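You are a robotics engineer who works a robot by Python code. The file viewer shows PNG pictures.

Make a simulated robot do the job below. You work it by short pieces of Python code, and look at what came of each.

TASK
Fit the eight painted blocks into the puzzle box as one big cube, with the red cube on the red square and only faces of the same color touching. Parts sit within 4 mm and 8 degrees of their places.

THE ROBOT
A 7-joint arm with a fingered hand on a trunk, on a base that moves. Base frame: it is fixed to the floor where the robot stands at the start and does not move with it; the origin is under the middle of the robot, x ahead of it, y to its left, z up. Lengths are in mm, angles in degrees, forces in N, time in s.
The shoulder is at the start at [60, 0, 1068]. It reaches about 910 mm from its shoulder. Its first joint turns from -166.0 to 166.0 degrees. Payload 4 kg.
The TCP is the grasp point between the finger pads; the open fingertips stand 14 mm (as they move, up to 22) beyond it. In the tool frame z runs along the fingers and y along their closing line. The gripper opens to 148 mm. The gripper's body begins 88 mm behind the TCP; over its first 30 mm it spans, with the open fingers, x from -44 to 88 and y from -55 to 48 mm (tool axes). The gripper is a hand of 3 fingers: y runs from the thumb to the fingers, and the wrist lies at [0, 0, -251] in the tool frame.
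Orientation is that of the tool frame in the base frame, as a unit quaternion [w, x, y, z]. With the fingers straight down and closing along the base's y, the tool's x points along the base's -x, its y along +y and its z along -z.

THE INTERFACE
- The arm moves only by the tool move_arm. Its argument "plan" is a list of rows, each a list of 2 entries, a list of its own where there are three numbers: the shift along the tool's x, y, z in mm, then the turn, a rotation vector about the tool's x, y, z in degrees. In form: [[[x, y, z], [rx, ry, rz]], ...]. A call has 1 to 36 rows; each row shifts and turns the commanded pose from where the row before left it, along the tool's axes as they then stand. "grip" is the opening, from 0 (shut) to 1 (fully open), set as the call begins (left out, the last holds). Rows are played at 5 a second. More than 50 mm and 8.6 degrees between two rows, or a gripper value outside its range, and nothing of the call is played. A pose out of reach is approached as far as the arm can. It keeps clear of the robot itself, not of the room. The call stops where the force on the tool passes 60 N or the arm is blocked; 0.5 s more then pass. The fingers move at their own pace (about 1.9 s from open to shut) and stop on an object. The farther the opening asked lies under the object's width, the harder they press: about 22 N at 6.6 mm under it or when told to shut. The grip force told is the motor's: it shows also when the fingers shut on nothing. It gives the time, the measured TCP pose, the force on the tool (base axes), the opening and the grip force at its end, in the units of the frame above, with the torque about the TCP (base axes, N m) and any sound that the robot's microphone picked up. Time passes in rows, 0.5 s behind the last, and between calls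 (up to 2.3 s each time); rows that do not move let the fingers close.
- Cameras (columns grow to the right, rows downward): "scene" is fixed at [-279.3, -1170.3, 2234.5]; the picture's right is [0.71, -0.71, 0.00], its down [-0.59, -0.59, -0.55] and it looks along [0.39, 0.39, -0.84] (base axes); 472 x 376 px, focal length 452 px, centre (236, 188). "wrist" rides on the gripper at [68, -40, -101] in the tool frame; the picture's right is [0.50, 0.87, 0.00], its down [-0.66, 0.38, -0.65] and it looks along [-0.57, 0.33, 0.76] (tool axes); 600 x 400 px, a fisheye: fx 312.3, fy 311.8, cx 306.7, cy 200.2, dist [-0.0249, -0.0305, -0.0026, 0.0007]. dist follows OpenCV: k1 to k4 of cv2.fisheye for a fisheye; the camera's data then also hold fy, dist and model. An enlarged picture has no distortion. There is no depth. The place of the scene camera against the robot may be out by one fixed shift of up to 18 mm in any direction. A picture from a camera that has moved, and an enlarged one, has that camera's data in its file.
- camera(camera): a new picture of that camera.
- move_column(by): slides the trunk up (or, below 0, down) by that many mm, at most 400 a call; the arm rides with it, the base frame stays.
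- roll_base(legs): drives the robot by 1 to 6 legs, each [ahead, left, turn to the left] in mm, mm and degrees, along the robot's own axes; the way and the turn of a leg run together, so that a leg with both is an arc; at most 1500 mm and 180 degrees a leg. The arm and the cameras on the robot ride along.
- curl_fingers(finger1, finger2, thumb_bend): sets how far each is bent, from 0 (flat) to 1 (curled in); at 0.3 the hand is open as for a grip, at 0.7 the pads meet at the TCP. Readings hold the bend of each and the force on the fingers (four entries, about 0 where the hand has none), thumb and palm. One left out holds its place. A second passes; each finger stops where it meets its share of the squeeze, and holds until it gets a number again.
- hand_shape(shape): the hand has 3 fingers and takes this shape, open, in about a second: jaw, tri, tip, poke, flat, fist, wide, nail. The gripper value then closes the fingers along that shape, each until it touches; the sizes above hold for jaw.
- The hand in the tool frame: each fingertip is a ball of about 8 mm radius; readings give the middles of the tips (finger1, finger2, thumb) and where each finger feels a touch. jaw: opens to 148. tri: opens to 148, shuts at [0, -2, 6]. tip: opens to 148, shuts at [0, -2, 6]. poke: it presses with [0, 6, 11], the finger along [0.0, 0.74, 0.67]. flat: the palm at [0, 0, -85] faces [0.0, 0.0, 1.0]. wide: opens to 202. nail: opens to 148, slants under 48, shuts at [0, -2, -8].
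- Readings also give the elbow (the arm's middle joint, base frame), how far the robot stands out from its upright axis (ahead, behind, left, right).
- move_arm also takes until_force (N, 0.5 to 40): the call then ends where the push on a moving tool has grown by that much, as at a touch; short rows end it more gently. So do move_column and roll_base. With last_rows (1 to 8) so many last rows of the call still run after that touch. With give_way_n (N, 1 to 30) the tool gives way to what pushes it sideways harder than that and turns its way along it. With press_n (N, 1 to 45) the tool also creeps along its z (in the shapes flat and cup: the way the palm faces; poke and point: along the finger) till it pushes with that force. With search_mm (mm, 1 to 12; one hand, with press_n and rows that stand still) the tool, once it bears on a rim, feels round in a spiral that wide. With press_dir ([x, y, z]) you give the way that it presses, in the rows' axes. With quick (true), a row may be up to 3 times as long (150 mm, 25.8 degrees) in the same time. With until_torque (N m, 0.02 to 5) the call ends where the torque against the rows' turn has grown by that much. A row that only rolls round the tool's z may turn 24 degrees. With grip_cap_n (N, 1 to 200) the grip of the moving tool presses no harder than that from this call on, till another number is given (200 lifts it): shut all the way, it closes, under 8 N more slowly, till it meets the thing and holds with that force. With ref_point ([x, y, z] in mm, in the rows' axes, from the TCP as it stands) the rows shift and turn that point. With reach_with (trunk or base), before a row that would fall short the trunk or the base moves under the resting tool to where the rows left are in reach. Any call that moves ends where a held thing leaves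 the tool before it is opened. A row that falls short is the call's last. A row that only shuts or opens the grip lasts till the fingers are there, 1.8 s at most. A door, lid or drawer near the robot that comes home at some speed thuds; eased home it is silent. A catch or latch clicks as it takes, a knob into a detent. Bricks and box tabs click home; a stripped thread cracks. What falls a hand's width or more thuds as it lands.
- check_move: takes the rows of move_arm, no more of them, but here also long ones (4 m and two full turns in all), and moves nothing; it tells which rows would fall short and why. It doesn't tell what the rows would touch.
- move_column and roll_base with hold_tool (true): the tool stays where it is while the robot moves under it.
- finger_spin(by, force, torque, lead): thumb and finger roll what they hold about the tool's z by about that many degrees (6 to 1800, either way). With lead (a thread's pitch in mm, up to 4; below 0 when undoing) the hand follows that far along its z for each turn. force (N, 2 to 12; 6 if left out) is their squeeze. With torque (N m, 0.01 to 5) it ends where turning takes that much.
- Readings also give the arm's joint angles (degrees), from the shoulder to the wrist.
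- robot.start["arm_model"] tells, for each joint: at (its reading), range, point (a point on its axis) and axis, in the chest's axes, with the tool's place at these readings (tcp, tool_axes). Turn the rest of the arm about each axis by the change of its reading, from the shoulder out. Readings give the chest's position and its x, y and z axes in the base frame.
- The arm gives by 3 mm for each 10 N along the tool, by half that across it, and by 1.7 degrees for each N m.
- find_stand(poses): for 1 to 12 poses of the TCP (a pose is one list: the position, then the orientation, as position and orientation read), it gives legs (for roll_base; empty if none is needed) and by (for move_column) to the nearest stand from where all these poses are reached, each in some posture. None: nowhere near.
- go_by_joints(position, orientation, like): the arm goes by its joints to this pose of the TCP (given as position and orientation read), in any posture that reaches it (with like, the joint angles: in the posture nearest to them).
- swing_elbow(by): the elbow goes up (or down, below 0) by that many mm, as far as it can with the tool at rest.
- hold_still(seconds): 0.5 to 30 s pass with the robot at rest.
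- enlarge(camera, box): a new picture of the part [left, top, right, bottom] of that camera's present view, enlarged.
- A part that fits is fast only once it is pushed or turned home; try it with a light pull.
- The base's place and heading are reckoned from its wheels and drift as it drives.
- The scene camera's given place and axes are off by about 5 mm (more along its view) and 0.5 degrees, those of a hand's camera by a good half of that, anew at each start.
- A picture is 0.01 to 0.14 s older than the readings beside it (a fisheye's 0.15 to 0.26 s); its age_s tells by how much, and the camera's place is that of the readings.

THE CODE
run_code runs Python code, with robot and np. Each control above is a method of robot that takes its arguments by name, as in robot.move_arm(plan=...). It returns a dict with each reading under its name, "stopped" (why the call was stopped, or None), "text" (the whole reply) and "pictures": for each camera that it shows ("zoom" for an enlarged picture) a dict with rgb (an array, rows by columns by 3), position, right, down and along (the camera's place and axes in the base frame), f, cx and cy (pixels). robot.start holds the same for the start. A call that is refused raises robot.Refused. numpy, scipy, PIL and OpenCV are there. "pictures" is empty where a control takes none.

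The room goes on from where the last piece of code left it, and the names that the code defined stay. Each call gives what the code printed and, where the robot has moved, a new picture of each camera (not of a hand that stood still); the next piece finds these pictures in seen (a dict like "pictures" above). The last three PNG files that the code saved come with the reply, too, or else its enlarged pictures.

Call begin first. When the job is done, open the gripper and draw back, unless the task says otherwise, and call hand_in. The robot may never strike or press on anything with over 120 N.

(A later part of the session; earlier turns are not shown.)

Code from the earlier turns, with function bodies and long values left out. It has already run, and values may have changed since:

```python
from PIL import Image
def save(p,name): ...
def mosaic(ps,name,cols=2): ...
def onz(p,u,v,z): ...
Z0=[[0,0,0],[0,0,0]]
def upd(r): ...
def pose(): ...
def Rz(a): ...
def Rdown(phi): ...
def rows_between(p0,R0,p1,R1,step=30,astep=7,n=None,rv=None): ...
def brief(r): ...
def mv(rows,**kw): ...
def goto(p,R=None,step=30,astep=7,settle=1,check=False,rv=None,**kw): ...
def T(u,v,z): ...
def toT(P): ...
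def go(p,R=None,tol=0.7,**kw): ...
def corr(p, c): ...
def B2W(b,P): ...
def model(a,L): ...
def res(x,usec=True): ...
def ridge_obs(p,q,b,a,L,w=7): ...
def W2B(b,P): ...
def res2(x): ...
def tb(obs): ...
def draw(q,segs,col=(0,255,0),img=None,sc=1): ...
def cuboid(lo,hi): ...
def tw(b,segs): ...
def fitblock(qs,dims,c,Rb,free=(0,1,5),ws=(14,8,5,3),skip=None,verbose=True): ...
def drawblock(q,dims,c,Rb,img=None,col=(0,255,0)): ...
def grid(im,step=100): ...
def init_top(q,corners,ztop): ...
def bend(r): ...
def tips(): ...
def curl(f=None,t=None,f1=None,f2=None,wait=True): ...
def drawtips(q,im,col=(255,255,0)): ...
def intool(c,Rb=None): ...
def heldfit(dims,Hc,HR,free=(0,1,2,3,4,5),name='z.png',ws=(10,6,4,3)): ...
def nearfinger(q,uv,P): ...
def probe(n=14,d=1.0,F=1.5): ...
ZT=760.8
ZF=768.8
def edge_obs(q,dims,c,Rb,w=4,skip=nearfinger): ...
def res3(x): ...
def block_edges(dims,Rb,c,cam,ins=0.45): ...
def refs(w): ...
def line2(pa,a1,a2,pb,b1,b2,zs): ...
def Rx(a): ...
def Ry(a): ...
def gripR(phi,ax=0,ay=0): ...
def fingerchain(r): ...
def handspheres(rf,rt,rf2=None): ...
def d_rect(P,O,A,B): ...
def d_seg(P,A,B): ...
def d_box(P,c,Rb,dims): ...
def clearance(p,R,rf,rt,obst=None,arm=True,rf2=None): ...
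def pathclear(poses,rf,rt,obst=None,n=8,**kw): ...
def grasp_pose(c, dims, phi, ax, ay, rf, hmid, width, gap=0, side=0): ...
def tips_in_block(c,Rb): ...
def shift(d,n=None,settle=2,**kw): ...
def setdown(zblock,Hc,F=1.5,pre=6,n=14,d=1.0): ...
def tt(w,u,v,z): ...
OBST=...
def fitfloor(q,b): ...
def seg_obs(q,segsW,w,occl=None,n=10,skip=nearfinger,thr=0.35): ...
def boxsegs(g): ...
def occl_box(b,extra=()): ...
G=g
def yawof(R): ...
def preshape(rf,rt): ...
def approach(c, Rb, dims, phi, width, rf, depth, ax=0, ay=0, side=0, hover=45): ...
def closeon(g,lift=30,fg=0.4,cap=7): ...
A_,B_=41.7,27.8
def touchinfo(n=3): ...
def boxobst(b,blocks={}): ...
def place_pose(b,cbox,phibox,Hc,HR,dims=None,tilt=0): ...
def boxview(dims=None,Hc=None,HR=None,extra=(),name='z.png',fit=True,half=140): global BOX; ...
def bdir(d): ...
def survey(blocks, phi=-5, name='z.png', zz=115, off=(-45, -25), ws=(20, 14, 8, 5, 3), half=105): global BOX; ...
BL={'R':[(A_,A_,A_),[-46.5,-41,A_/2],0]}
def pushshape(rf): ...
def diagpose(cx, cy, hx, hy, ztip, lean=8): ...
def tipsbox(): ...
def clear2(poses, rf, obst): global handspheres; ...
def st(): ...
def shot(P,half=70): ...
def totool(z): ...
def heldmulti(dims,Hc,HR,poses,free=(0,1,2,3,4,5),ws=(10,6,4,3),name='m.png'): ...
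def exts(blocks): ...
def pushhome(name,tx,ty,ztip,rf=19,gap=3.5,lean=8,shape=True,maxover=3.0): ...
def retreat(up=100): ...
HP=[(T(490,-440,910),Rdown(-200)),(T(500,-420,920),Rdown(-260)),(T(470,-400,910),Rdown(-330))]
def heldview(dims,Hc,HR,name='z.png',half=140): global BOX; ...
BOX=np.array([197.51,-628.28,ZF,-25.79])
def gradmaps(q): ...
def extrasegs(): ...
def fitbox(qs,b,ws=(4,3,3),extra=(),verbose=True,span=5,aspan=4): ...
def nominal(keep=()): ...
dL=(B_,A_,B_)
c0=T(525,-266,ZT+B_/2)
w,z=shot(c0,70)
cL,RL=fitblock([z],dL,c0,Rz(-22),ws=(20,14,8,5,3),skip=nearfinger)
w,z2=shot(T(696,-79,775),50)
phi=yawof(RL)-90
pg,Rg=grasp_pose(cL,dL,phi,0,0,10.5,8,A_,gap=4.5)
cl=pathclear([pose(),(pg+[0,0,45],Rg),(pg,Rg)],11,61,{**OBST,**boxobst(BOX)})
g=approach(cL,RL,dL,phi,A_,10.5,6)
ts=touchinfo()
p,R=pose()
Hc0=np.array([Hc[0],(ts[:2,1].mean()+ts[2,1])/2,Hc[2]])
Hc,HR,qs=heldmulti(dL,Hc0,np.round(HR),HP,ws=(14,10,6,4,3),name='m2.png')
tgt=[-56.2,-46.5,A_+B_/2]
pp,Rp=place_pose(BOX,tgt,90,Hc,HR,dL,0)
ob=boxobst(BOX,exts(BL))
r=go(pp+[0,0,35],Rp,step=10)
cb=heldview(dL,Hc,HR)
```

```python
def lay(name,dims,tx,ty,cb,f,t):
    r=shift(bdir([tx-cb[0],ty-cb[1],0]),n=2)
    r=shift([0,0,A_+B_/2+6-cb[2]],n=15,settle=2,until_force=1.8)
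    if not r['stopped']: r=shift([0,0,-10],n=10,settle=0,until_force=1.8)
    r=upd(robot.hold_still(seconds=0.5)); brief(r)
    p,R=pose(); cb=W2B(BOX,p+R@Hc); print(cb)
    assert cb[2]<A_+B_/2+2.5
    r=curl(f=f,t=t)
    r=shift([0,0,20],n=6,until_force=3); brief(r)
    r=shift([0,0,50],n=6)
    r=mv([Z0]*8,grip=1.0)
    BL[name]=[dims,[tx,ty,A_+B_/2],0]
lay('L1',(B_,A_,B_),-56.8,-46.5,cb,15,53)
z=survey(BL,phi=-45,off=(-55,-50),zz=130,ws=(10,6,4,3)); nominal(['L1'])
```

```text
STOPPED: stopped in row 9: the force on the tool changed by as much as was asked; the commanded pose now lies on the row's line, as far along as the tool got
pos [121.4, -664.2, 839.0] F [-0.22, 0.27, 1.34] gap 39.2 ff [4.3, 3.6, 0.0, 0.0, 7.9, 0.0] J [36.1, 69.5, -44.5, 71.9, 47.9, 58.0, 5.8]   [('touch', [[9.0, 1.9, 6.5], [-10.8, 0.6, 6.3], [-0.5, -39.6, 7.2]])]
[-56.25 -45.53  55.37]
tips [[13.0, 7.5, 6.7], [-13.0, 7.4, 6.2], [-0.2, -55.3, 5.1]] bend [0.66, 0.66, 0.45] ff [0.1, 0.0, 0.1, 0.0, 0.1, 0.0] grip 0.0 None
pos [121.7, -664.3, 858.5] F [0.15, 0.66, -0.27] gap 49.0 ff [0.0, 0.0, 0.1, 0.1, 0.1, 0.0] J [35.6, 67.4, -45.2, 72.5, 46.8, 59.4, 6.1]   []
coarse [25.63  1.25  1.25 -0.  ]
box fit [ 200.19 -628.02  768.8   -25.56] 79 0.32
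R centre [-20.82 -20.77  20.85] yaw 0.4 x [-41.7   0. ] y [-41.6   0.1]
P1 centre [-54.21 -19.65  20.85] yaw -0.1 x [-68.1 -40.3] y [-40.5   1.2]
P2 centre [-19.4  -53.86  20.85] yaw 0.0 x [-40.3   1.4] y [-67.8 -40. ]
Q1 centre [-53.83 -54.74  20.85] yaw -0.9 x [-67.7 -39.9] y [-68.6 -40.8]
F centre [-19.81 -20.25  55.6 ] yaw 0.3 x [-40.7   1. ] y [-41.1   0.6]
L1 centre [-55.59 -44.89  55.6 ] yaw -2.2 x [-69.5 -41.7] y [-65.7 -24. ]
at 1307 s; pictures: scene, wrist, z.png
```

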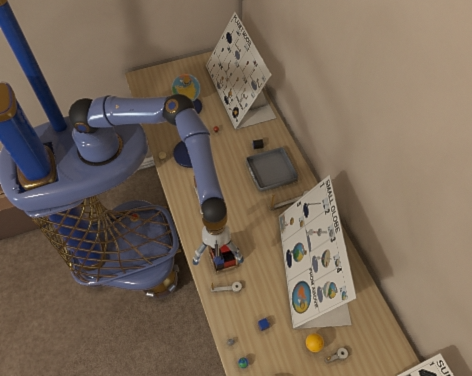

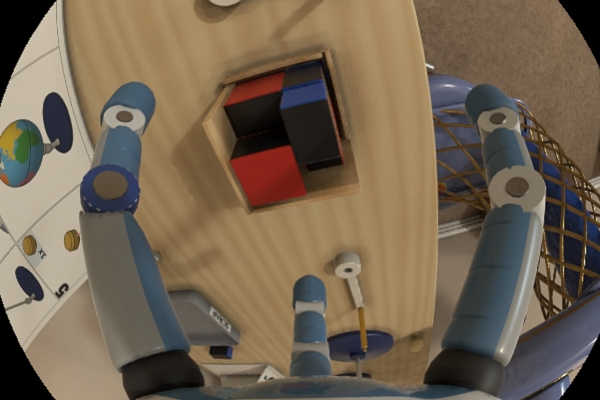

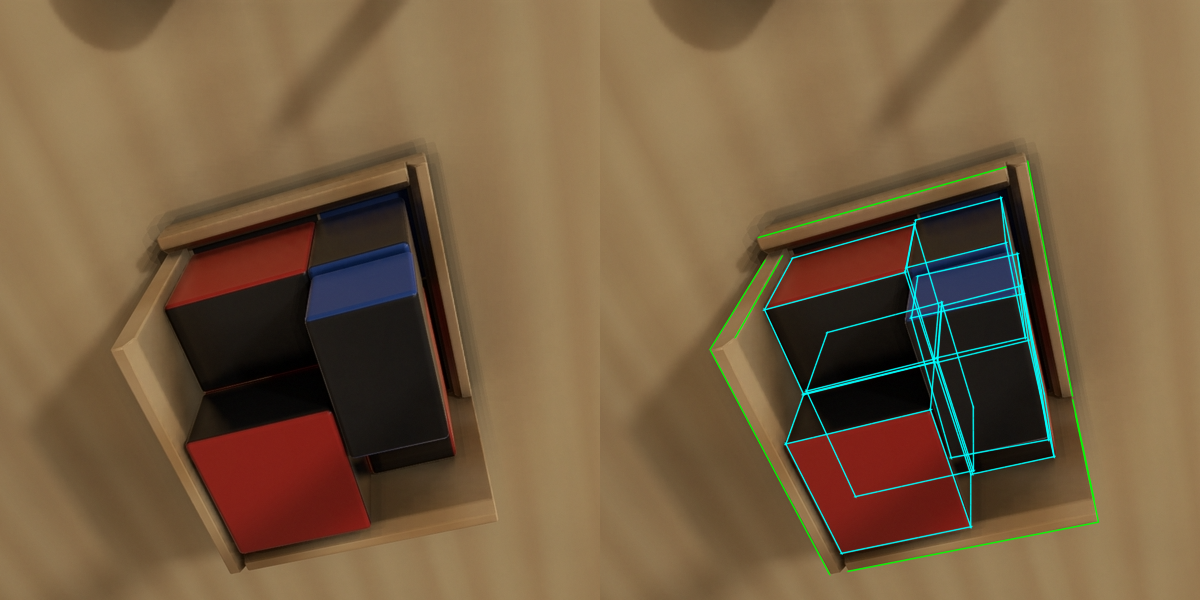

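```python
BL['L1'][1][0]=-55.3
pushhome('L1',-54.4,-19.7,54,rf=19,maxover=1.2,gap=4)
retreat(80); r=mv([Z0]*12,grip=1.0)
z=survey(BL,phi=-45,off=(-55,-50),zz=130,ws=(6,4,3)); nominal()
```

```text
tips [[16.6, 10.2, 6.6], [-17.1, 9.9, 5.9], [-0.5, 28.3, -39.6]] bend [0.64, 0.64, 1.0] ff [0.0, 0.0, 0.0, 0.1, 0.0, 0.0] grip 0.1 None
[[ 16.6  10.2   6.6]
 [-17.1   9.9   5.9]
 [ -0.5  28.3 -39.6]] [0.0, 0.0, 0.0, 0.0, 0.1, 0.1]
{'uwall': (42.5, 'f11'), 'vwall': (16.1, 'f20'), 'frim': (38.3, 'f20'), 'rrim': (38.3, 'f10'), 'table': (54.3, 'f10'), 'hub2': (65.7, 'f10'), 'pin2': (51.6, 'f11'), 'R': (11.0, 'f10'), 'P1': (7.0, 'f20'), 'P2': (9.0, 'f10'), 'Q1': (4.6, 'f10'), 'F': (6.2, 'f10')}
tips [[-58.4, -75.6, 53.6], [-81.2, -53.2, 53.9]] Fbox [ 0.07 -0.18  0.12] ff [0.1, 0.0, 0.0, 0.0, 0.0, 0.1] touch []
tips [[-55.3, -51.1, 54.3], [-78.1, -28.8, 54.6]] Fbox [ 0.   -0.12 -0.06] ff [0.0, 0.0, 0.0, 0.0, 0.1, 0.1] touch []
tips [[-51.6, -48.8, 53.0], [-75.1, -25.3, 53.3]] Fbox [-1.12  0.22  0.47] ff [0.1, 1.1, 0.0, 0.1, 0.0, 0.0] touch [False, True, False]
steps 3.6 4.2
coarse [25.77 -2.5  -4.38 -0.  ]
box fit [ 197.86 -632.3   768.8   -25.66] 77 0.34
R centre [-22.93 -20.85  20.85] yaw 4.4 x [-43.8  -2.1] y [-41.7  -0. ]
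P1 centre [-54.06 -14.5   20.85] yaw -3.4 x [-68.  -40.2] y [-35.3   6.4]
P2 centre [-19.86 -53.46  20.85] yaw 0.3 x [-40.7   1. ] y [-67.4 -39.6]
Q1 centre [-55.61 -53.9   20.85] yaw 0.3 x [-69.5 -41.7] y [-67.8 -40. ]
F centre [-19.41 -16.57  55.6 ] yaw 0.1 x [-40.3   1.4] y [-37.4   4.3]
L1 centre [-54.61 -16.85  55.6 ] yaw -3.7 x [-68.5 -40.7] y [-37.7   4. ]
at 1356 s; pictures: scene, wrist, z.png
```

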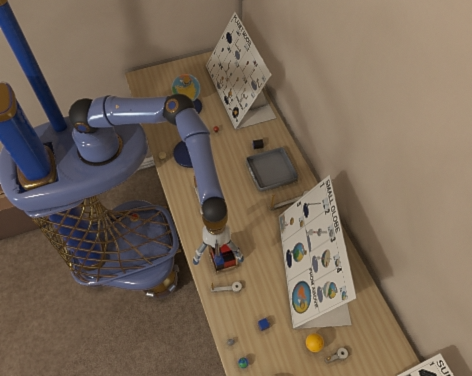

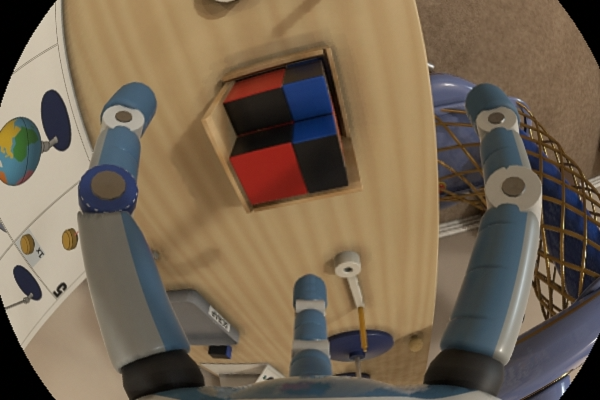

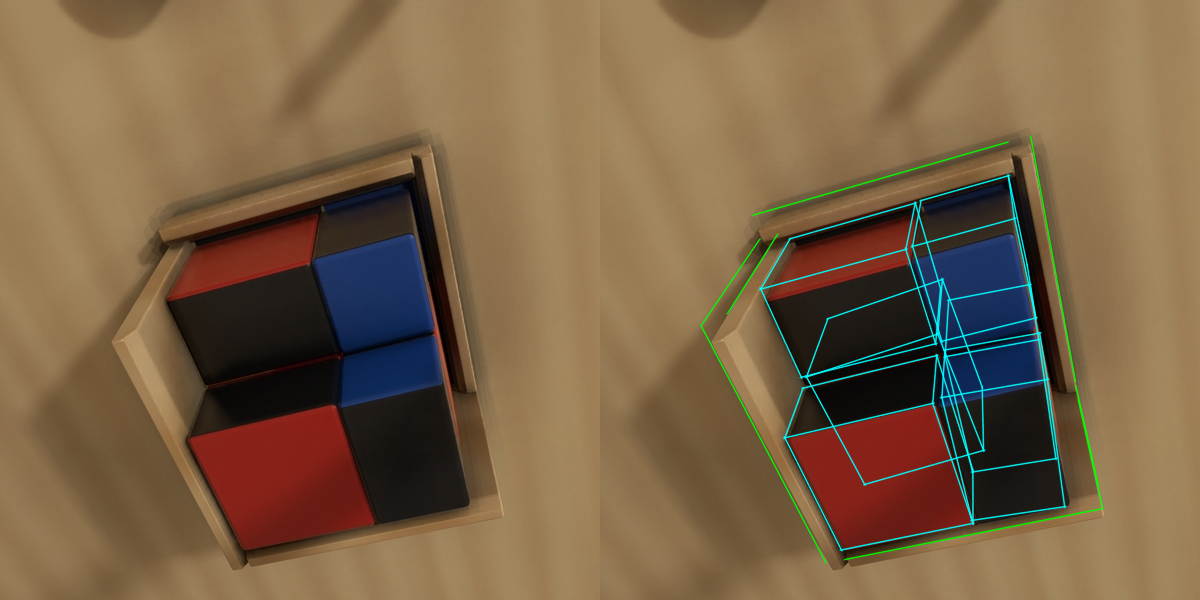

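```python
_fitbox1=fitbox
def fitbox(qs,b,ws=None,extra=(),verbose=True,span=2.5,aspan=1.6): return _fitbox1(qs,b,extra=extra,verbose=verbose,span=span,aspan=aspan)
BOX=fitbox([z],[200.2,-628,ZF,-25.56],extra=[(a-1.5,b+1.5) for a,b in exts(BL).values()])
def overlay(z,name='z.png'):
    im=draw(z,tw(BOX,boxsegs(G))); ex=exts(BL)
    for k,v in BL.items():
        oc=occl_box(BOX,[e for kk,e in ex.items() if kk!=k]); c=B2W(BOX,v[1]); Rb=Rz(BOX[3]+v[2])
        for A,B,_ in block_edges(v[0],Rb,c,z['position']):
            Pm=Rb@(A+B)/2+c
            if not oc(z['position'],Pm): draw(z,[(Rb@A+c,Rb@B+c)],(0,255,255),im)
    if name: mosaic([z,im],name)
    return im
overlay(z,'a.png')
r=go(T(470,-420,970),Rdown(-320)); r=go(T(540,-200,950),Rdown(-230)); r=go(T(610,-110,920),Rdown(-145)); brief(r); print(clearance(*pose(),82,82))
w,z=shot(T(696,-79,775),60); save(z,'z.png')
```

```text
coarse [23.4  -0.62 -0.62  0.  ]
box fit [ 199.56 -628.62  768.8   -25.73] 79 0.45
pos [509.7, -355.0, 920.0] F [0.29, -0.3, 0.39] gap 146.9 ff [0.1, 0.0, 0.0, 0.1, 0.0, 0.0] J [-2.3, 43.5, -12.9, 91.2, 12.2, 46.7, -74.1]   []
{'sign2': (267.5, 'th0'), 'sign1': (145.3, 'f20'), 'table': (145.1, 'th0'), 'globe': (216.4, 'f10'), 'gbase': (243.7, 'f10'), 'pole': (132.8, 'f10'), 'pin1': (166.9, 'th0'), 'hub1': (203.1, 'th0'), 'tray': (120.3, 'f20'), 'redball': (151.0, 'f10'), 'lwall': (575.5, 'f10'), 'pin3': (199.5, 'th0')}
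at 1372 s; pictures: scene, wrist, a.png, z.png
```

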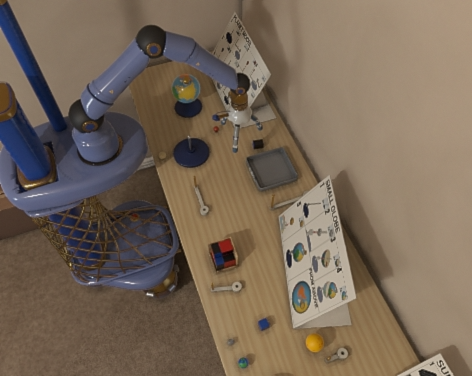

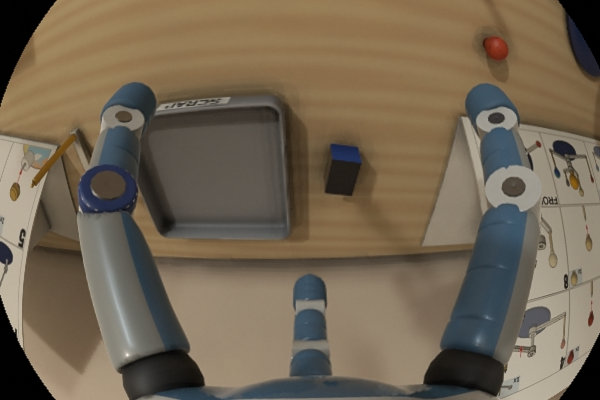

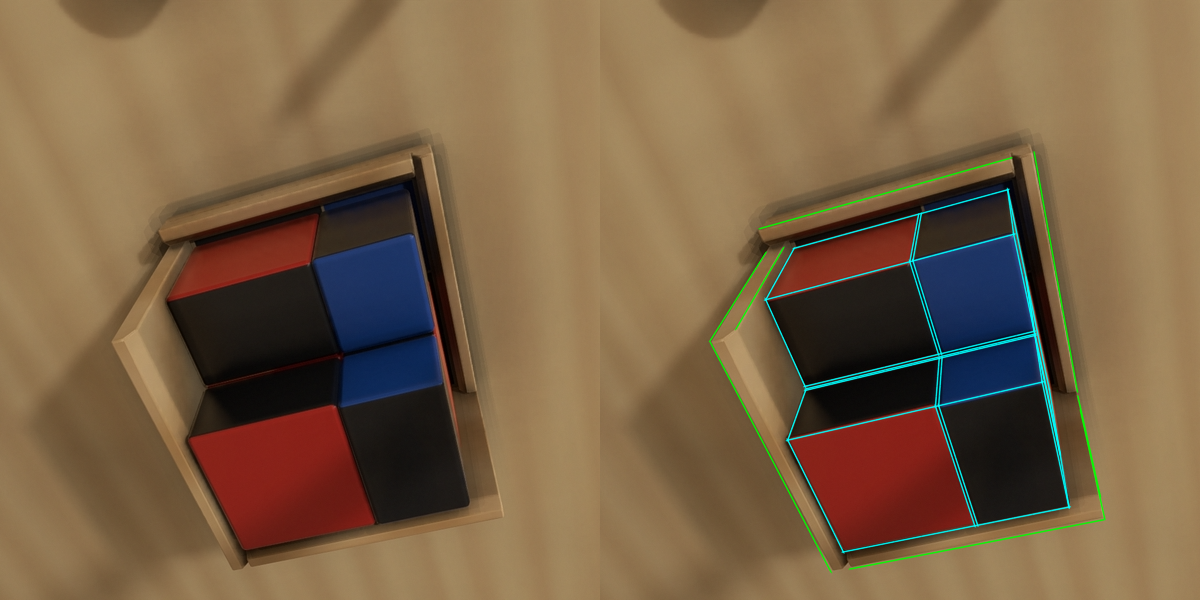

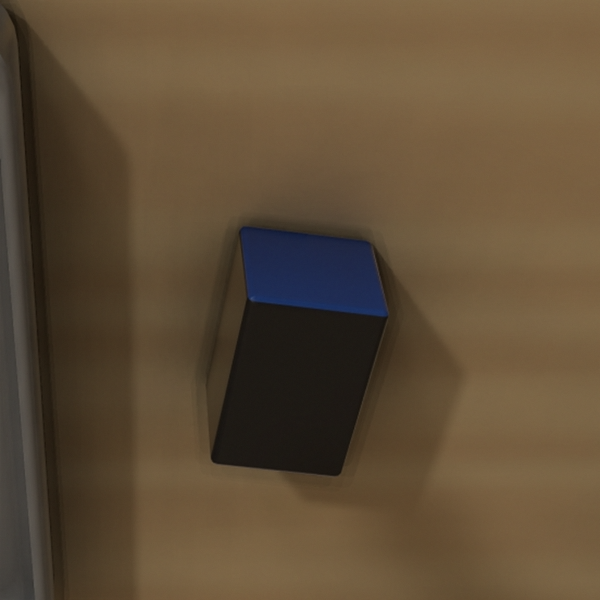

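```python
c,yaw=init_top(z,[(246,299),(389,317),(341,477),(210,463)],ZT+28); c[2]=ZT+B_/2
cL,RL=fitblock([z],dL,c,Rz(yaw),ws=(6,4,3)); print(toT(cL))
print('tray rim',toT(onz(w,283,105,ZT+26)),toT(onz(w,290,236,ZT+26)),'sign1 corner',toT(onz(w,462,116,ZT)),toT(onz(w,422,246,ZT)))
phi=yawof(RL)+90
pg,Rg=grasp_pose(cL,dL,phi,0,0,10.5,8,A_,gap=4.5)
way=[pose(),(T(650,-90,900),Rg),(pg+[0,0,45],Rg),(pg,Rg)]
cl=pathclear(way,11,61); print(phi,cl)
rows=sum([rows_between(*a,*b,step=45,astep=8.5) for a,b in zip(way[:-1],way[1:])],[]); print(len(rows),robot.check_move(plan=rows)['text'])
```

```text
sides [27.7, 39.9, 27.6, 40.2] c [ 603.39 -364.72  788.8 ] yaw 57.1
fit c [ 603.51 -364.8   774.7 ] ypr [57.35  0.    0.  ] n 83 med 0.44
[700.59 -80.46 774.7 ]
tray rim [ 627.16 -132.95  786.8 ] [ 780.21 -133.1   786.8 ] sign1 corner [641.47  39.92 760.8 ] [831.73  39.68 760.8 ]
147.35279978576202 {'sign2': (271.1, 'f22'), 'sign1': (28.7, 'cam'), 'table': (13.9, 'f10'), 'globe': (209.0, 'cam'), 'gbase': (236.3, 'cam'), 'pole': (155.7, 'th0'), 'pin1': (175.1, 'th0'), 'hub1': (207.6, 'th0'), 'tray': (9.6, 'f20'), 'redball': (147.6, 'th0'), 'lwall': (529.8, 'cam'), 'pin3': (212.1, 'th0')}
12 every row is in reach
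fingertips at the last pose, as now bent (base frame): [[699.0, -341.0, 784.0], [623.0, -461.0, 784.0], [557.0, -335.0, 783.0]]
at 1372 s; pictures: scene, wrist
```

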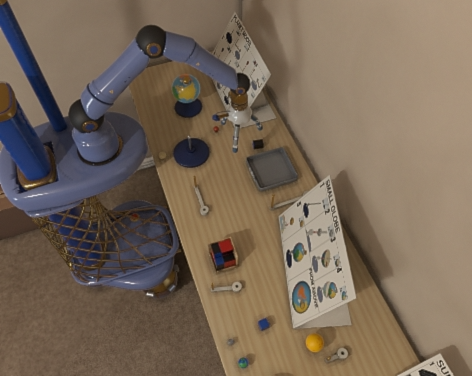

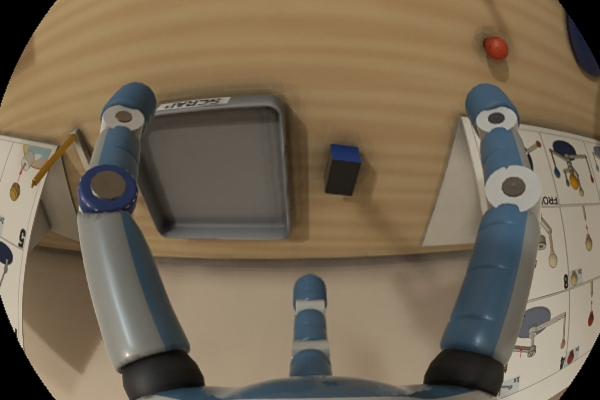

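```python
preshape(11,61)
r=go(T(650,-100,900),Rg,step=15)
g=approach(cL,RL,dL,phi,A_,10.5,6)
```

```text
tips [[16.3, 9.6, 6.7], [-16.5, 9.7, 7.7], [1.1, -63.3, 6.2]] bend [0.64, 0.64, 0.42] ff [0.1, 0.1, 0.0, 0.0, 0.1, 0.0] grip 0.1 None
tips [[10.2, 5.8, 6.2], [-11.0, 5.6, 6.4], [1.1, -63.3, 6.2]]
fit c [ 605.47 -364.77  774.7 ] ypr [57.45  0.    0.  ] n 62 med 0.48
pos [627.6, -379.7, 790.8] F [0.15, -0.35, 0.05] gap 55.2 ff [0.1, 0.0, 0.1, 0.0, 0.0, 0.0] J [-6.1, 79.1, -24.8, 45.7, 28.5, 59.5, -5.4]   []
fit c [ 605.85 -365.79  774.7 ] ypr [58.41  0.    0.  ] n 62 med 0.58
tips in grip frame (x to thumb, y, z from centre)
 [[-30.97  -9.65  10.5 ]
 [-30.84  11.55  10.33]
 [ 38.1   -0.33  10.45]]
at 1389 s; pictures: scene, wrist, m.png
```

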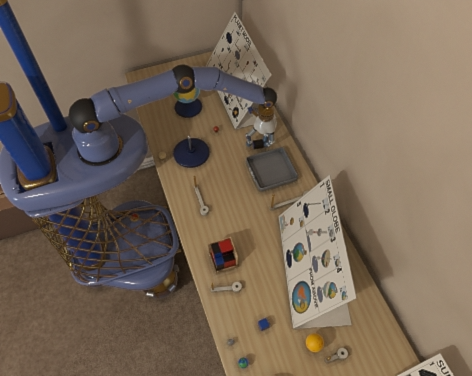

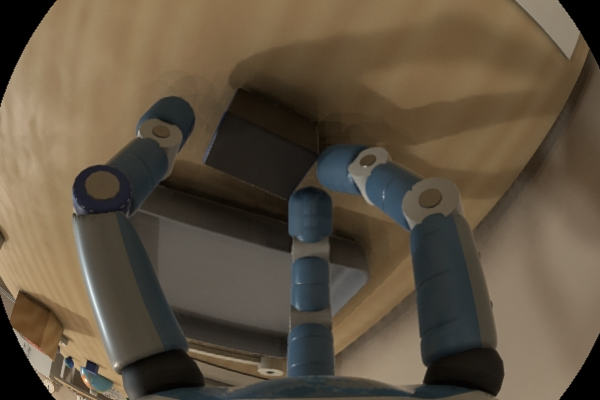

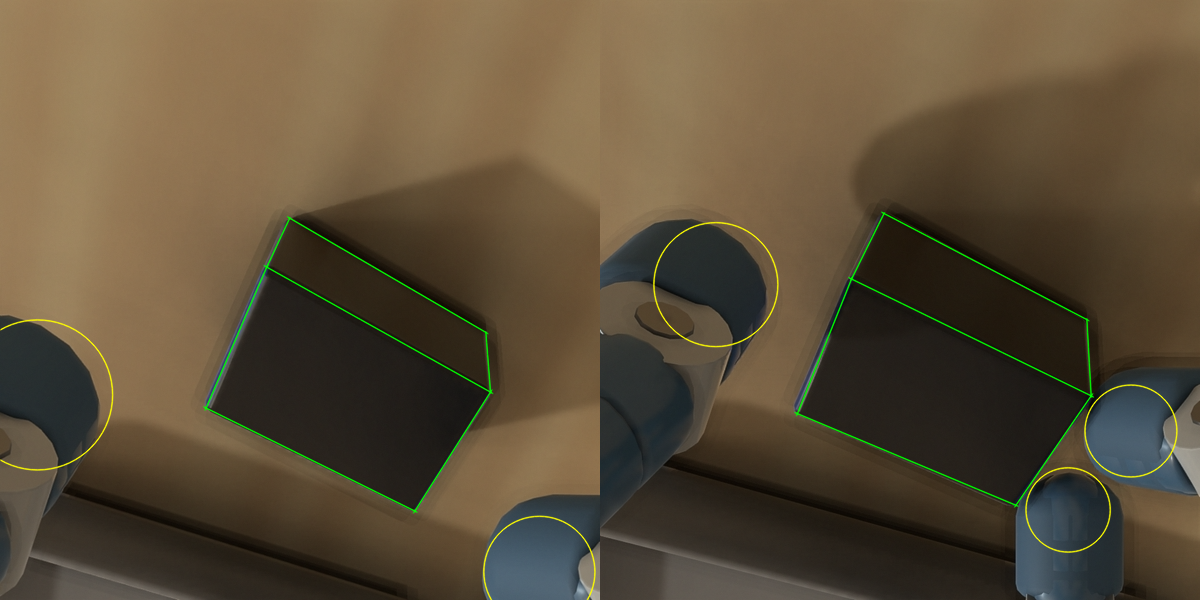

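```python
g['side']=0.7
Hc,HR=closeon(g,cap=7,fg=0.6)
ts=touchinfo()
p,R=pose(); r=goto(p+T(-30,-10,50),R,step=10); r=goto(T(600,-150,930),R,step=20); r=goto(T(520,-350,940),R,step=25)
Hc0=np.array([Hc[0],(ts[:2,1].mean()+ts[2,1])/2,Hc[2]])
Hc,HR,qs=heldmulti(dL,Hc0,np.round(HR),HP,ws=(14,10,6,4,3),name='m2.png'); print(Hc0)
tgt=[-47.5,-57,A_+B_/2]
pp,Rp=place_pose(BOX,tgt,0,Hc,HR,dL,0)
ob=boxobst(BOX,exts(BL))
print(pathclear([(pp+[0,0,80],Rp),(pp,Rp)],12,49,ob,arm=False),'\n', pathclear([(pp+[0,0,80],Rp),(pp,Rp)],15,53,ob,arm=False))
r=go(pp+[0,0,100],Rp,step=20); r=go(pp+[0,0,35],Rp,step=10); brief(r)
cb=heldview(dL,Hc,HR)
```

```text
adjust [ 1.46 -1.01 -2.53]
tips [[9.5, 7.5, 6.4], [-10.3, 8.1, 6.1], [-0.4, -45.6, 7.4]] bend [0.67, 0.67, 0.51] ff [3.6, 3.6, 0.1, 0.0, 7.3, 0.1] grip 6.8 [[9.7, 0.9, 6.3], [-10.1, 1.7, 6.2], [0.6, -41.0, 7.1]]
fit c [ 607.66 -366.54  774.7 ] ypr [58.26  0.    0.  ] n 34 med 0.26
held [ -0.65 -22.56  13.53] touch [[10.3, 0.9, 6.3], [-10.0, 2.3, 6.9], [0.2, -41.3, 7.5]]
pos [626.8, -377.3, 817.0] F [-0.22, 0.39, 0.05] gap 39.3 ff [3.5, 3.6, 0.1, 0.0, 7.1, 0.0] J [-6.7, 75.3, -24.9, 48.8, 27.9, 60.4, -5.7]   [('touch', [[10.0, 2.3, 6.1], [-10.1, 1.4, 6.4], [-0.4, -40.6, 7.2]])]
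touch mean [[10.233333333333333, 1.3, 6.3999999999999995], [-10.1, 2.1999999999999997, 6.2], [0.06666666666666667, -40.766666666666666, 6.966666666666666]]
held [ -1.04 -19.82  13.64] rot vs square [-0.43  2.23 -0.88]
[ -0.65 -19.51  13.53]
{'uwall': (7.5, 'th0'), 'vwall': (28.6, 'f21'), 'frim': (46.6, 'f10'), 'rrim': (46.7, 'f10'), 'table': (62.6, 'f10'), 'hub2': (74.8, 'f10'), 'pin2': (46.6, 'f11'), 'R': (20.3, 'th0'), 'P1': (15.3, 'f20'), 'P2': (13.7, 'th0'), 'Q1': (13.6, 'f10'), 'F': (9.5, 'th0'), 'L1': (-1.2, 'f20')} 
 {'uwall': (4.1, 'th0'), 'vwall': (27.6, 'f21'), 'frim': (46.5, 'f10'), 'rrim': (46.6, 'f10'), 'table': (62.5, 'f10'), 'hub2': (73.0, 'f10'), 'pin2': (45.7, 'f11'), 'R': (20.4, 'th0'), 'P1': (15.1, 'f20'), 'P2': (13.7, 'th0'), 'Q1': (14.0, 'f10'), 'F': (9.5, 'th0'), 'L1': (-0.8, 'f20')}
pos [114.0, -652.1, 873.4] F [-0.14, -0.18, -0.2] gap 39.5 ff [3.6, 3.6, 0.1, 0.0, 7.0, 0.1] J [32.0, 70.4, -57.3, 75.4, 60.7, 68.5, 87.8]   [('touch', [[10.1, 1.0, 6.3], [-9.7, 0.5, 6.4], [0.1, -41.2, 6.8]])]
coarse [61.27  0.    0.62  0.  ]
box fit [ 198.68 -627.17  768.8   -24.87] 51 0.36
held block in box frame [-47.76 -57.4   90.6 ] yaw -0.9
tilt of block [ 0.36 -0.2  -0.93]
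at 1419 s; pictures: scene, wrist, m.png, m2.png, z.png
```

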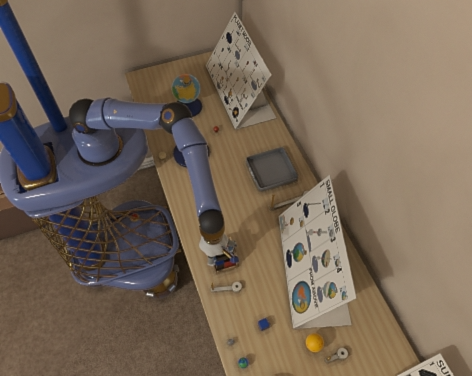

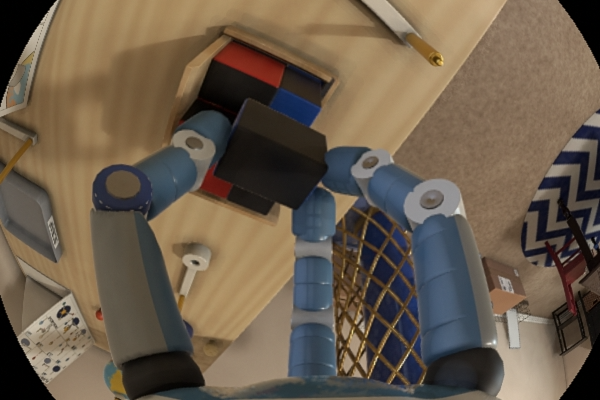

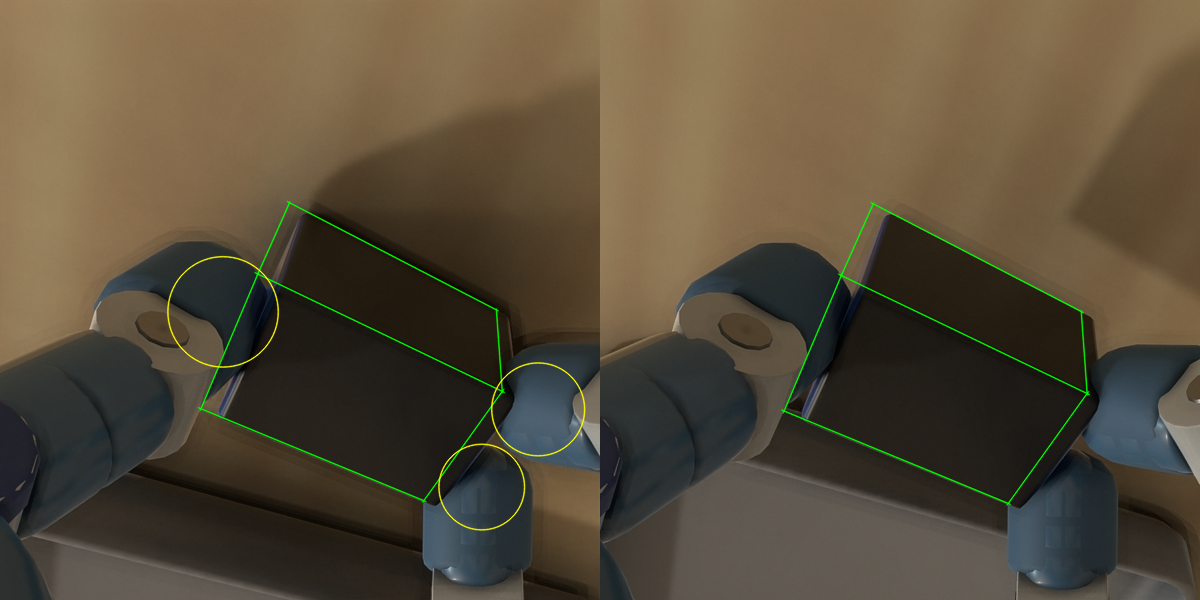

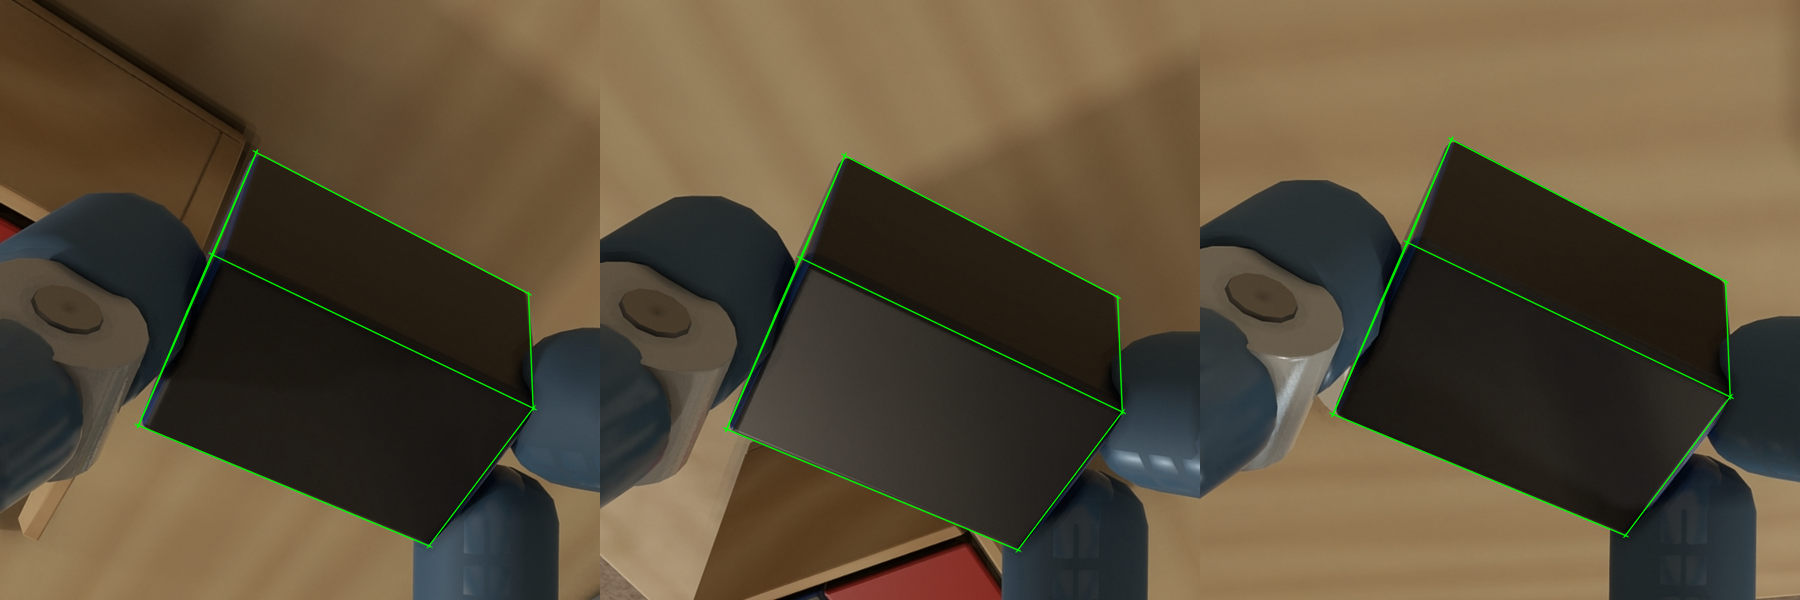

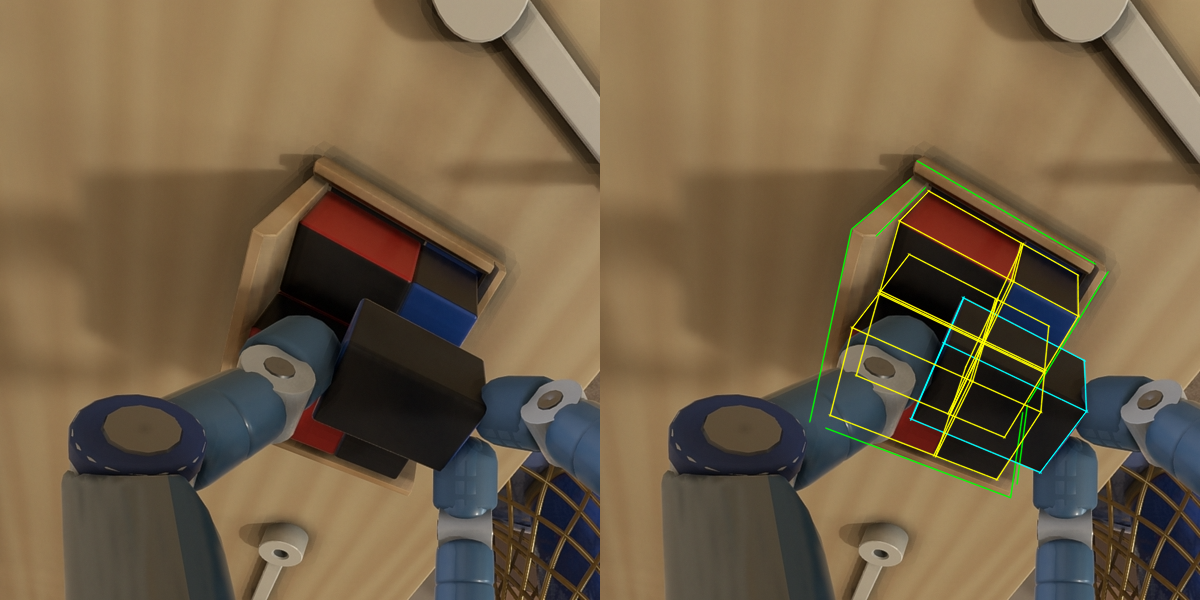

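```python
pp,Rp=place_pose(BOX,[-50.5,-58.5,A_+B_/2],0,Hc,HR,dL,0)
ob=boxobst(BOX,exts(BL))
print(pathclear([(pp+[0,0,80],Rp),(pp,Rp)],12,49,ob,arm=False)['L1'], pathclear([(pp+[0,0,80],Rp),(pp,Rp)],15,53,ob,arm=False)['L1'])
lay('L2',(A_,B_,B_),-50.5,-58.5,cb,15,53)
z=survey(BL,phi=-45,off=(-55,-50),zz=130,ws=(10,6,4,3)); nominal(['L2']); overlay(z)
```

```text
(2.2, 'f20') (2.5, 'f20')
STOPPED: stopped in row 9: the force on the tool changed by as much as was asked; the commanded pose now lies on the row's line, as far along as the tool got
pos [110.7, -651.8, 838.4] F [0.24, 0.23, 0.81] gap 39.3 ff [4.0, 3.7, 0.0, 0.0, 7.4, 0.0] J [33.4, 73.4, -54.9, 74.8, 62.2, 65.3, 87.1]   [('touch', [[9.9, 0.9, 5.3], [-10.3, 0.7, 5.8], [-0.2, -41.1, 7.8]])]
[-49.46 -58.35  56.21]
tips [[13.5, 7.7, 5.5], [-13.1, 8.3, 5.9], [-0.7, -53.9, 6.2]] bend [0.66, 0.66, 0.45] ff [0.1, 0.1, 0.1, 0.0, 0.1, 0.0] grip 0.0 None
pos [110.8, -651.2, 857.5] F [-0.13, 0.13, -0.27] gap 48.9 ff [0.1, 0.0, 0.1, 0.0, 0.0, 0.1] J [32.9, 71.4, -55.7, 75.4, 60.9, 66.7, 87.4]   []
coarse [21.65 -0.62 -1.88 -0.8 ]
box fit [ 198.59 -629.81  768.8   -26.09] 79 0.42
R centre [-19.71 -19.98  20.85] yaw 0.7 x [-40.6   1.1] y [-40.8   0.9]
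P1 centre [-46.32  14.21  20.85] yaw -24.8 x [-60.2 -32.4] y [-6.6 35.1]
P2 centre [-19.53 -53.06  20.85] yaw 1.2 x [-40.4   1.3] y [-67.  -39.2]
Q1 centre [-55.09 -56.91  20.85] yaw -0.9 x [-69.  -41.2] y [-70.8 -43. ]
F centre [-19.86 -19.37  55.6 ] yaw 0.0 x [-40.7   1. ] y [-40.2   1.5]
L1 centre [-54.28 -18.33  55.6 ] yaw -0.4 x [-68.2 -40.4] y [-39.2   2.5]
L2 centre [-49.49 -58.95  55.6 ] yaw -0.9 x [-70.3 -28.6] y [-72.9 -45.1]
at 1438 s; pictures: scene, wrist, z.png
```

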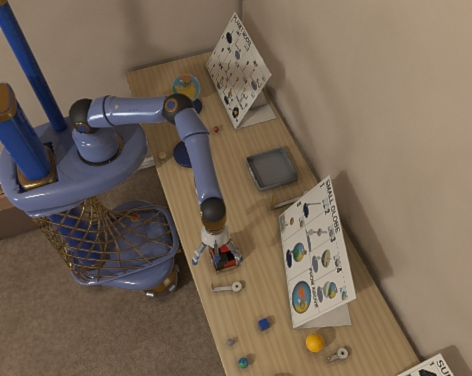

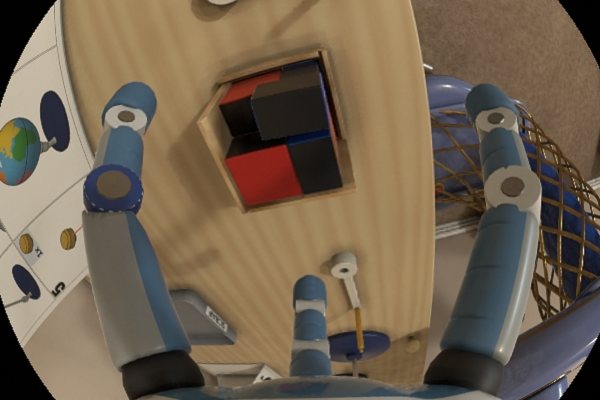

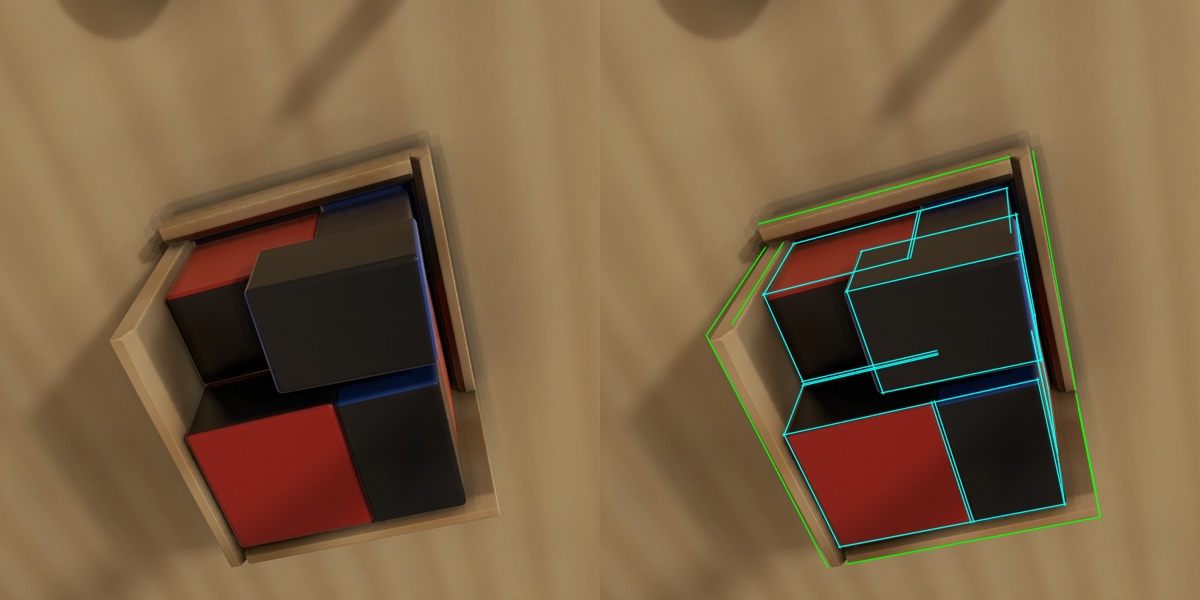

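```python
Lw=B2W(BOX,BL['L2'][1]); BOX=np.array([199.2,-628.5,ZF,-25.65]); BL['L2'][1]=W2B(BOX,Lw); print(BL['L2'])
pushhome('L2',-19.7,-54.4,54,rf=19,maxover=1.4,gap=4)
retreat(80); r=mv([Z0]*12,grip=1.0)
z=survey(BL,phi=-45,off=(-55,-50),zz=130,ws=(6,4,3)); nominal(); overlay(z)
```

```text
[(41.7, 27.8, 27.8), array([-49.93, -60.01,  55.6 ]), np.float64(-0.9385519669684435)]
tips [[16.3, 10.2, 6.8], [-15.9, 9.4, 5.2], [0.0, 28.4, -38.2]] bend [0.63, 0.64, 1.0] ff [0.0, 0.0, 0.0, 0.0, 0.1, 0.0] grip 0.0 None
[[ 16.3  10.2   6.8]
 [-15.9   9.4   5.2]
 [  0.   28.4 -38.2]] [0.0, 0.1, 0.0, 0.1, 0.0, 0.0]
{'uwall': (18.5, 'f10'), 'vwall': (42.9, 'f21'), 'frim': (38.0, 'f20'), 'rrim': (38.0, 'f10'), 'table': (54.0, 'f10'), 'hub2': (58.7, 'f10'), 'pin2': (43.7, 'f11'), 'R': (11.5, 'f20'), 'P1': (9.1, 'f20'), 'P2': (7.0, 'f10'), 'Q1': (4.3, 'f20'), 'F': (7.1, 'f20'), 'L1': (1.9, 'f20')}
tips [[-59.8, -85.9, 53.7], [-82.1, -62.7, 55.4]] Fbox [-0.09  0.17  0.  ] ff [0.0, 0.1, 0.1, 0.0, 0.0, 0.0] touch []
tips [[-27.2, -78.8, 53.0], [-49.5, -55.6, 54.7]] Fbox [-0.33  0.09 -0.1 ] ff [0.1, 0.0, 0.0, 0.0, 0.0, 0.0] touch []
tips [[-22.2, -75.0, 52.0], [-46.7, -49.9, 52.1]] Fbox [-1.19 -1.18  0.26] ff [0.8, 1.3, 0.0, 0.0, 0.1, 0.0] touch [True, True, False]
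steps 3.0 3.0
coarse [26.28  1.88 -0.62  0.  ]
box fit [ 201.03 -628.66  768.8   -25.36] 80 0.43
R centre [-19.01 -19.98  20.85] yaw 0.3 x [-39.9   1.8] y [-40.8   0.9]
P1 centre [-54.93 -19.61  20.85] yaw -2.9 x [-68.8 -41. ] y [-40.5   1.2]
P2 centre [-19.59 -54.1   20.85] yaw 0.1 x [-40.4   1.3] y [-68.  -40.2]
Q1 centre [-55.92 -54.66  20.85] yaw 0.3 x [-69.8 -42. ] y [-68.6 -40.8]
F centre [-19.67 -19.35  55.6 ] yaw 0.3 x [-40.5   1.2] y [-40.2   1.5]
L1 centre [-55.37 -19.96  55.6 ] yaw -2.3 x [-69.3 -41.5] y [-40.8   0.9]
L2 centre [-19.22 -54.26  55.6 ] yaw 0.2 x [-40.1   1.6] y [-68.2 -40.4]
at 1483 s; pictures: scene, wrist, z.png
```

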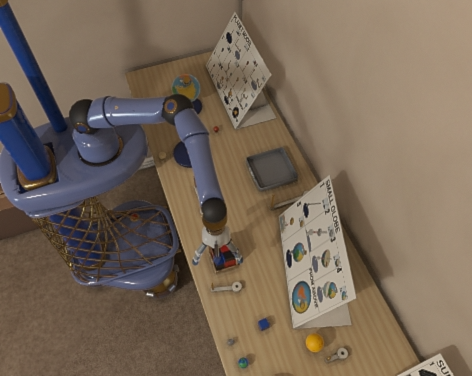

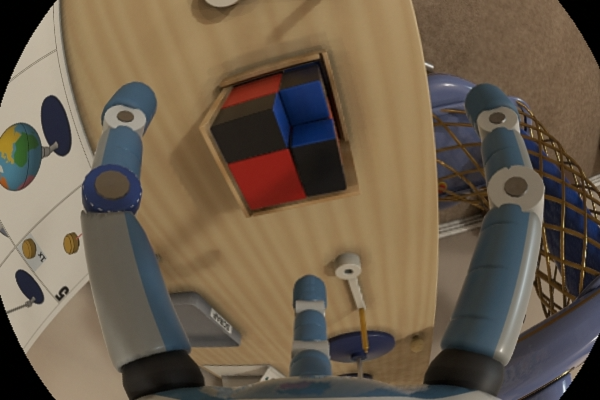

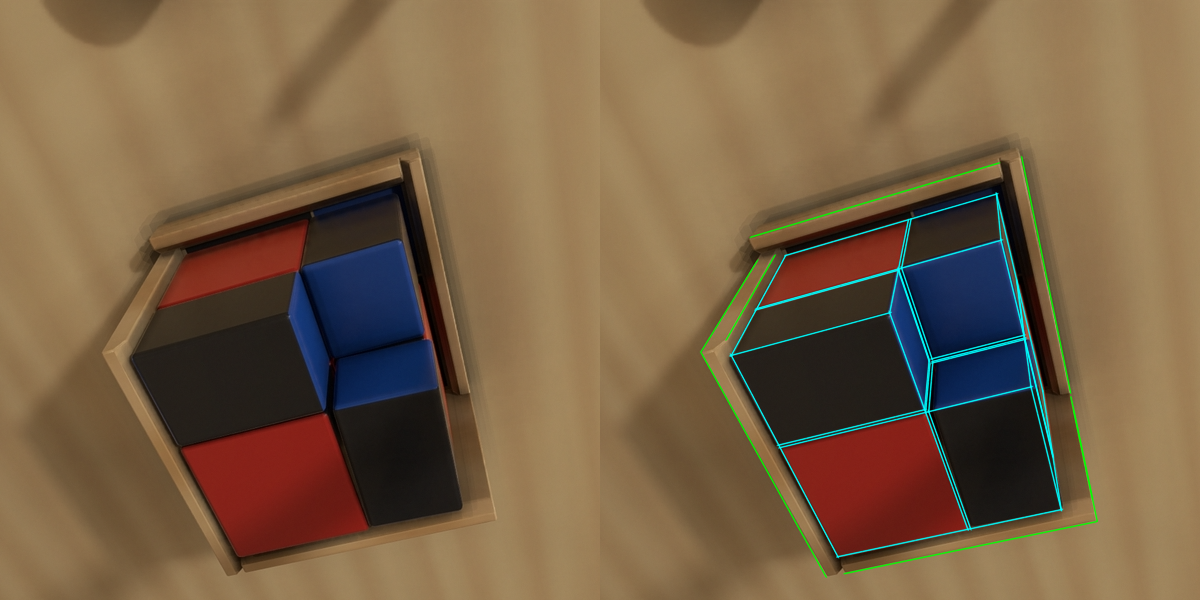

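```python
r=go(T(400,-470,1000),Rdown(-320)); r=go(T(430,-300,1040),Rdown(-200)); brief(r)
r=upd(robot.roll_base(legs=[[-50,0,0],[0,-400,0]])); print(r['stopped'],r['robot x, y, heading'],toT(r['chest position']),toT(r['position']))
r=go(T(420,-730,920),Rdown(-170)); brief(r)
w,z=shot(T(455,-760,775),70); save(z,'z.png')
```

```text
pos [266.4, -451.3, 1040.0] F [0.31, -0.05, 0.01] gap 147.4 ff [0.0, 0.0, 0.0, 0.1, 0.0, 0.1] J [10.7, 18.9, -31.0, 111.5, 11.9, 52.8, -51.2]   []
None [-192.6, -418.6, -23.4] [  -1.24 -461.17 1149.  ] [ 390.35 -698.61 1039.3 ]
pos [77.1, -839.4, 918.7] F [-0.28, 0.3, 0.13] gap 147.4 ff [0.0, 0.1, 0.0, 0.1, 0.1, 0.0] J [24.4, 36.6, -17.5, 106.6, 16.4, 39.0, -84.7]   []
at 1502 s; pictures: scene, wrist, z.png
```

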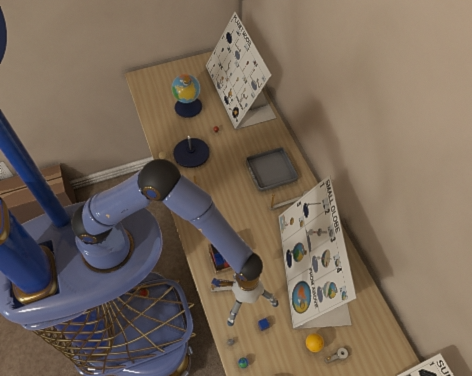

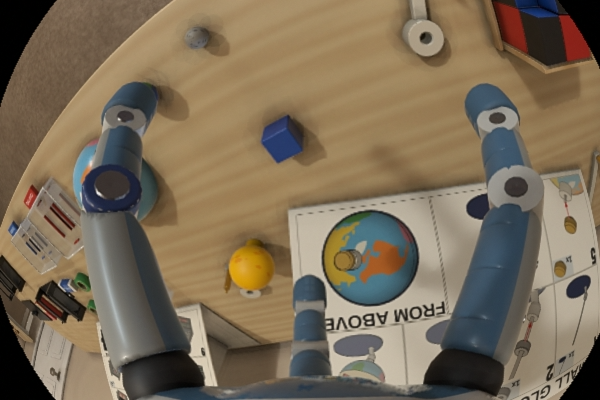

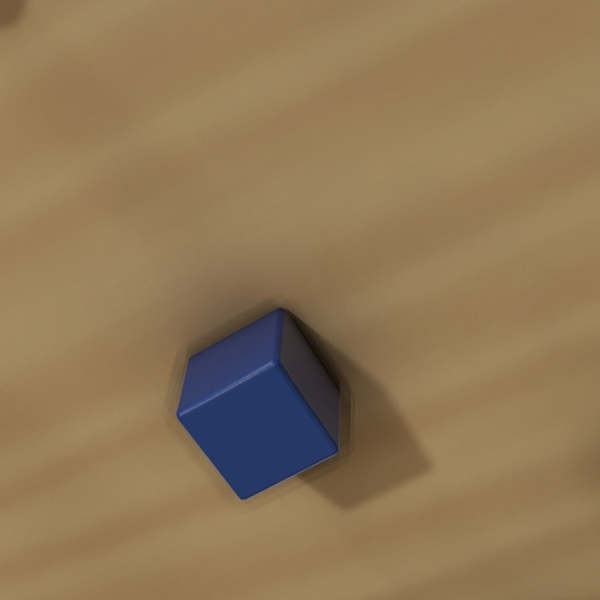

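```python
dC=(B_,B_,B_)
c,yaw=init_top(z,[(275,360),(339,451),(243,501),(176,415)],ZT+28); c[2]=ZT+B_/2
cC,RC_=fitblock([z],dC,c,Rz(yaw),ws=(6,4,3)); print(toT(cC))
hub=onz(w,425,38,ZT+12); print('hub2',toT(hub),'sign corner',toT(onz(w,289,210,ZT)),'moon',toT(onz(w,197,38,ZT+10)))
r=go(B2W(BOX,[-55,-50,170]),Rdown(-200)); r=go(B2W(BOX,[-55,-50,150]),Rdown(-70)); brief(r)
w,z=shot(B2W(BOX,[-35,-35,30]),105); overlay(z)
```

```text
sides [26.7, 26.8, 26.9, 26.6] c [  96.01 -900.47  788.8 ] yaw -19.1
fit c [  96.07 -900.77  774.7 ] ypr [-19.5   0.    0. ] n 84 med 0.34
[ 462.32 -779.02  774.7 ]
hub2 [ 422.2  -629.29  772.8 ] sign corner [ 552.81 -820.61  760.8 ] moon [ 343.54 -798.87  770.8 ]
pos [131.3, -651.0, 917.6] F [0.09, 0.0, 0.24] gap 147.4 ff [0.1, 0.0, 0.0, 0.1, 0.0, 0.0] J [19.7, 23.5, 6.1, 130.8, -6.3, 26.0, -141.4]   []
at 1513 s; pictures: scene, wrist, z.png
```

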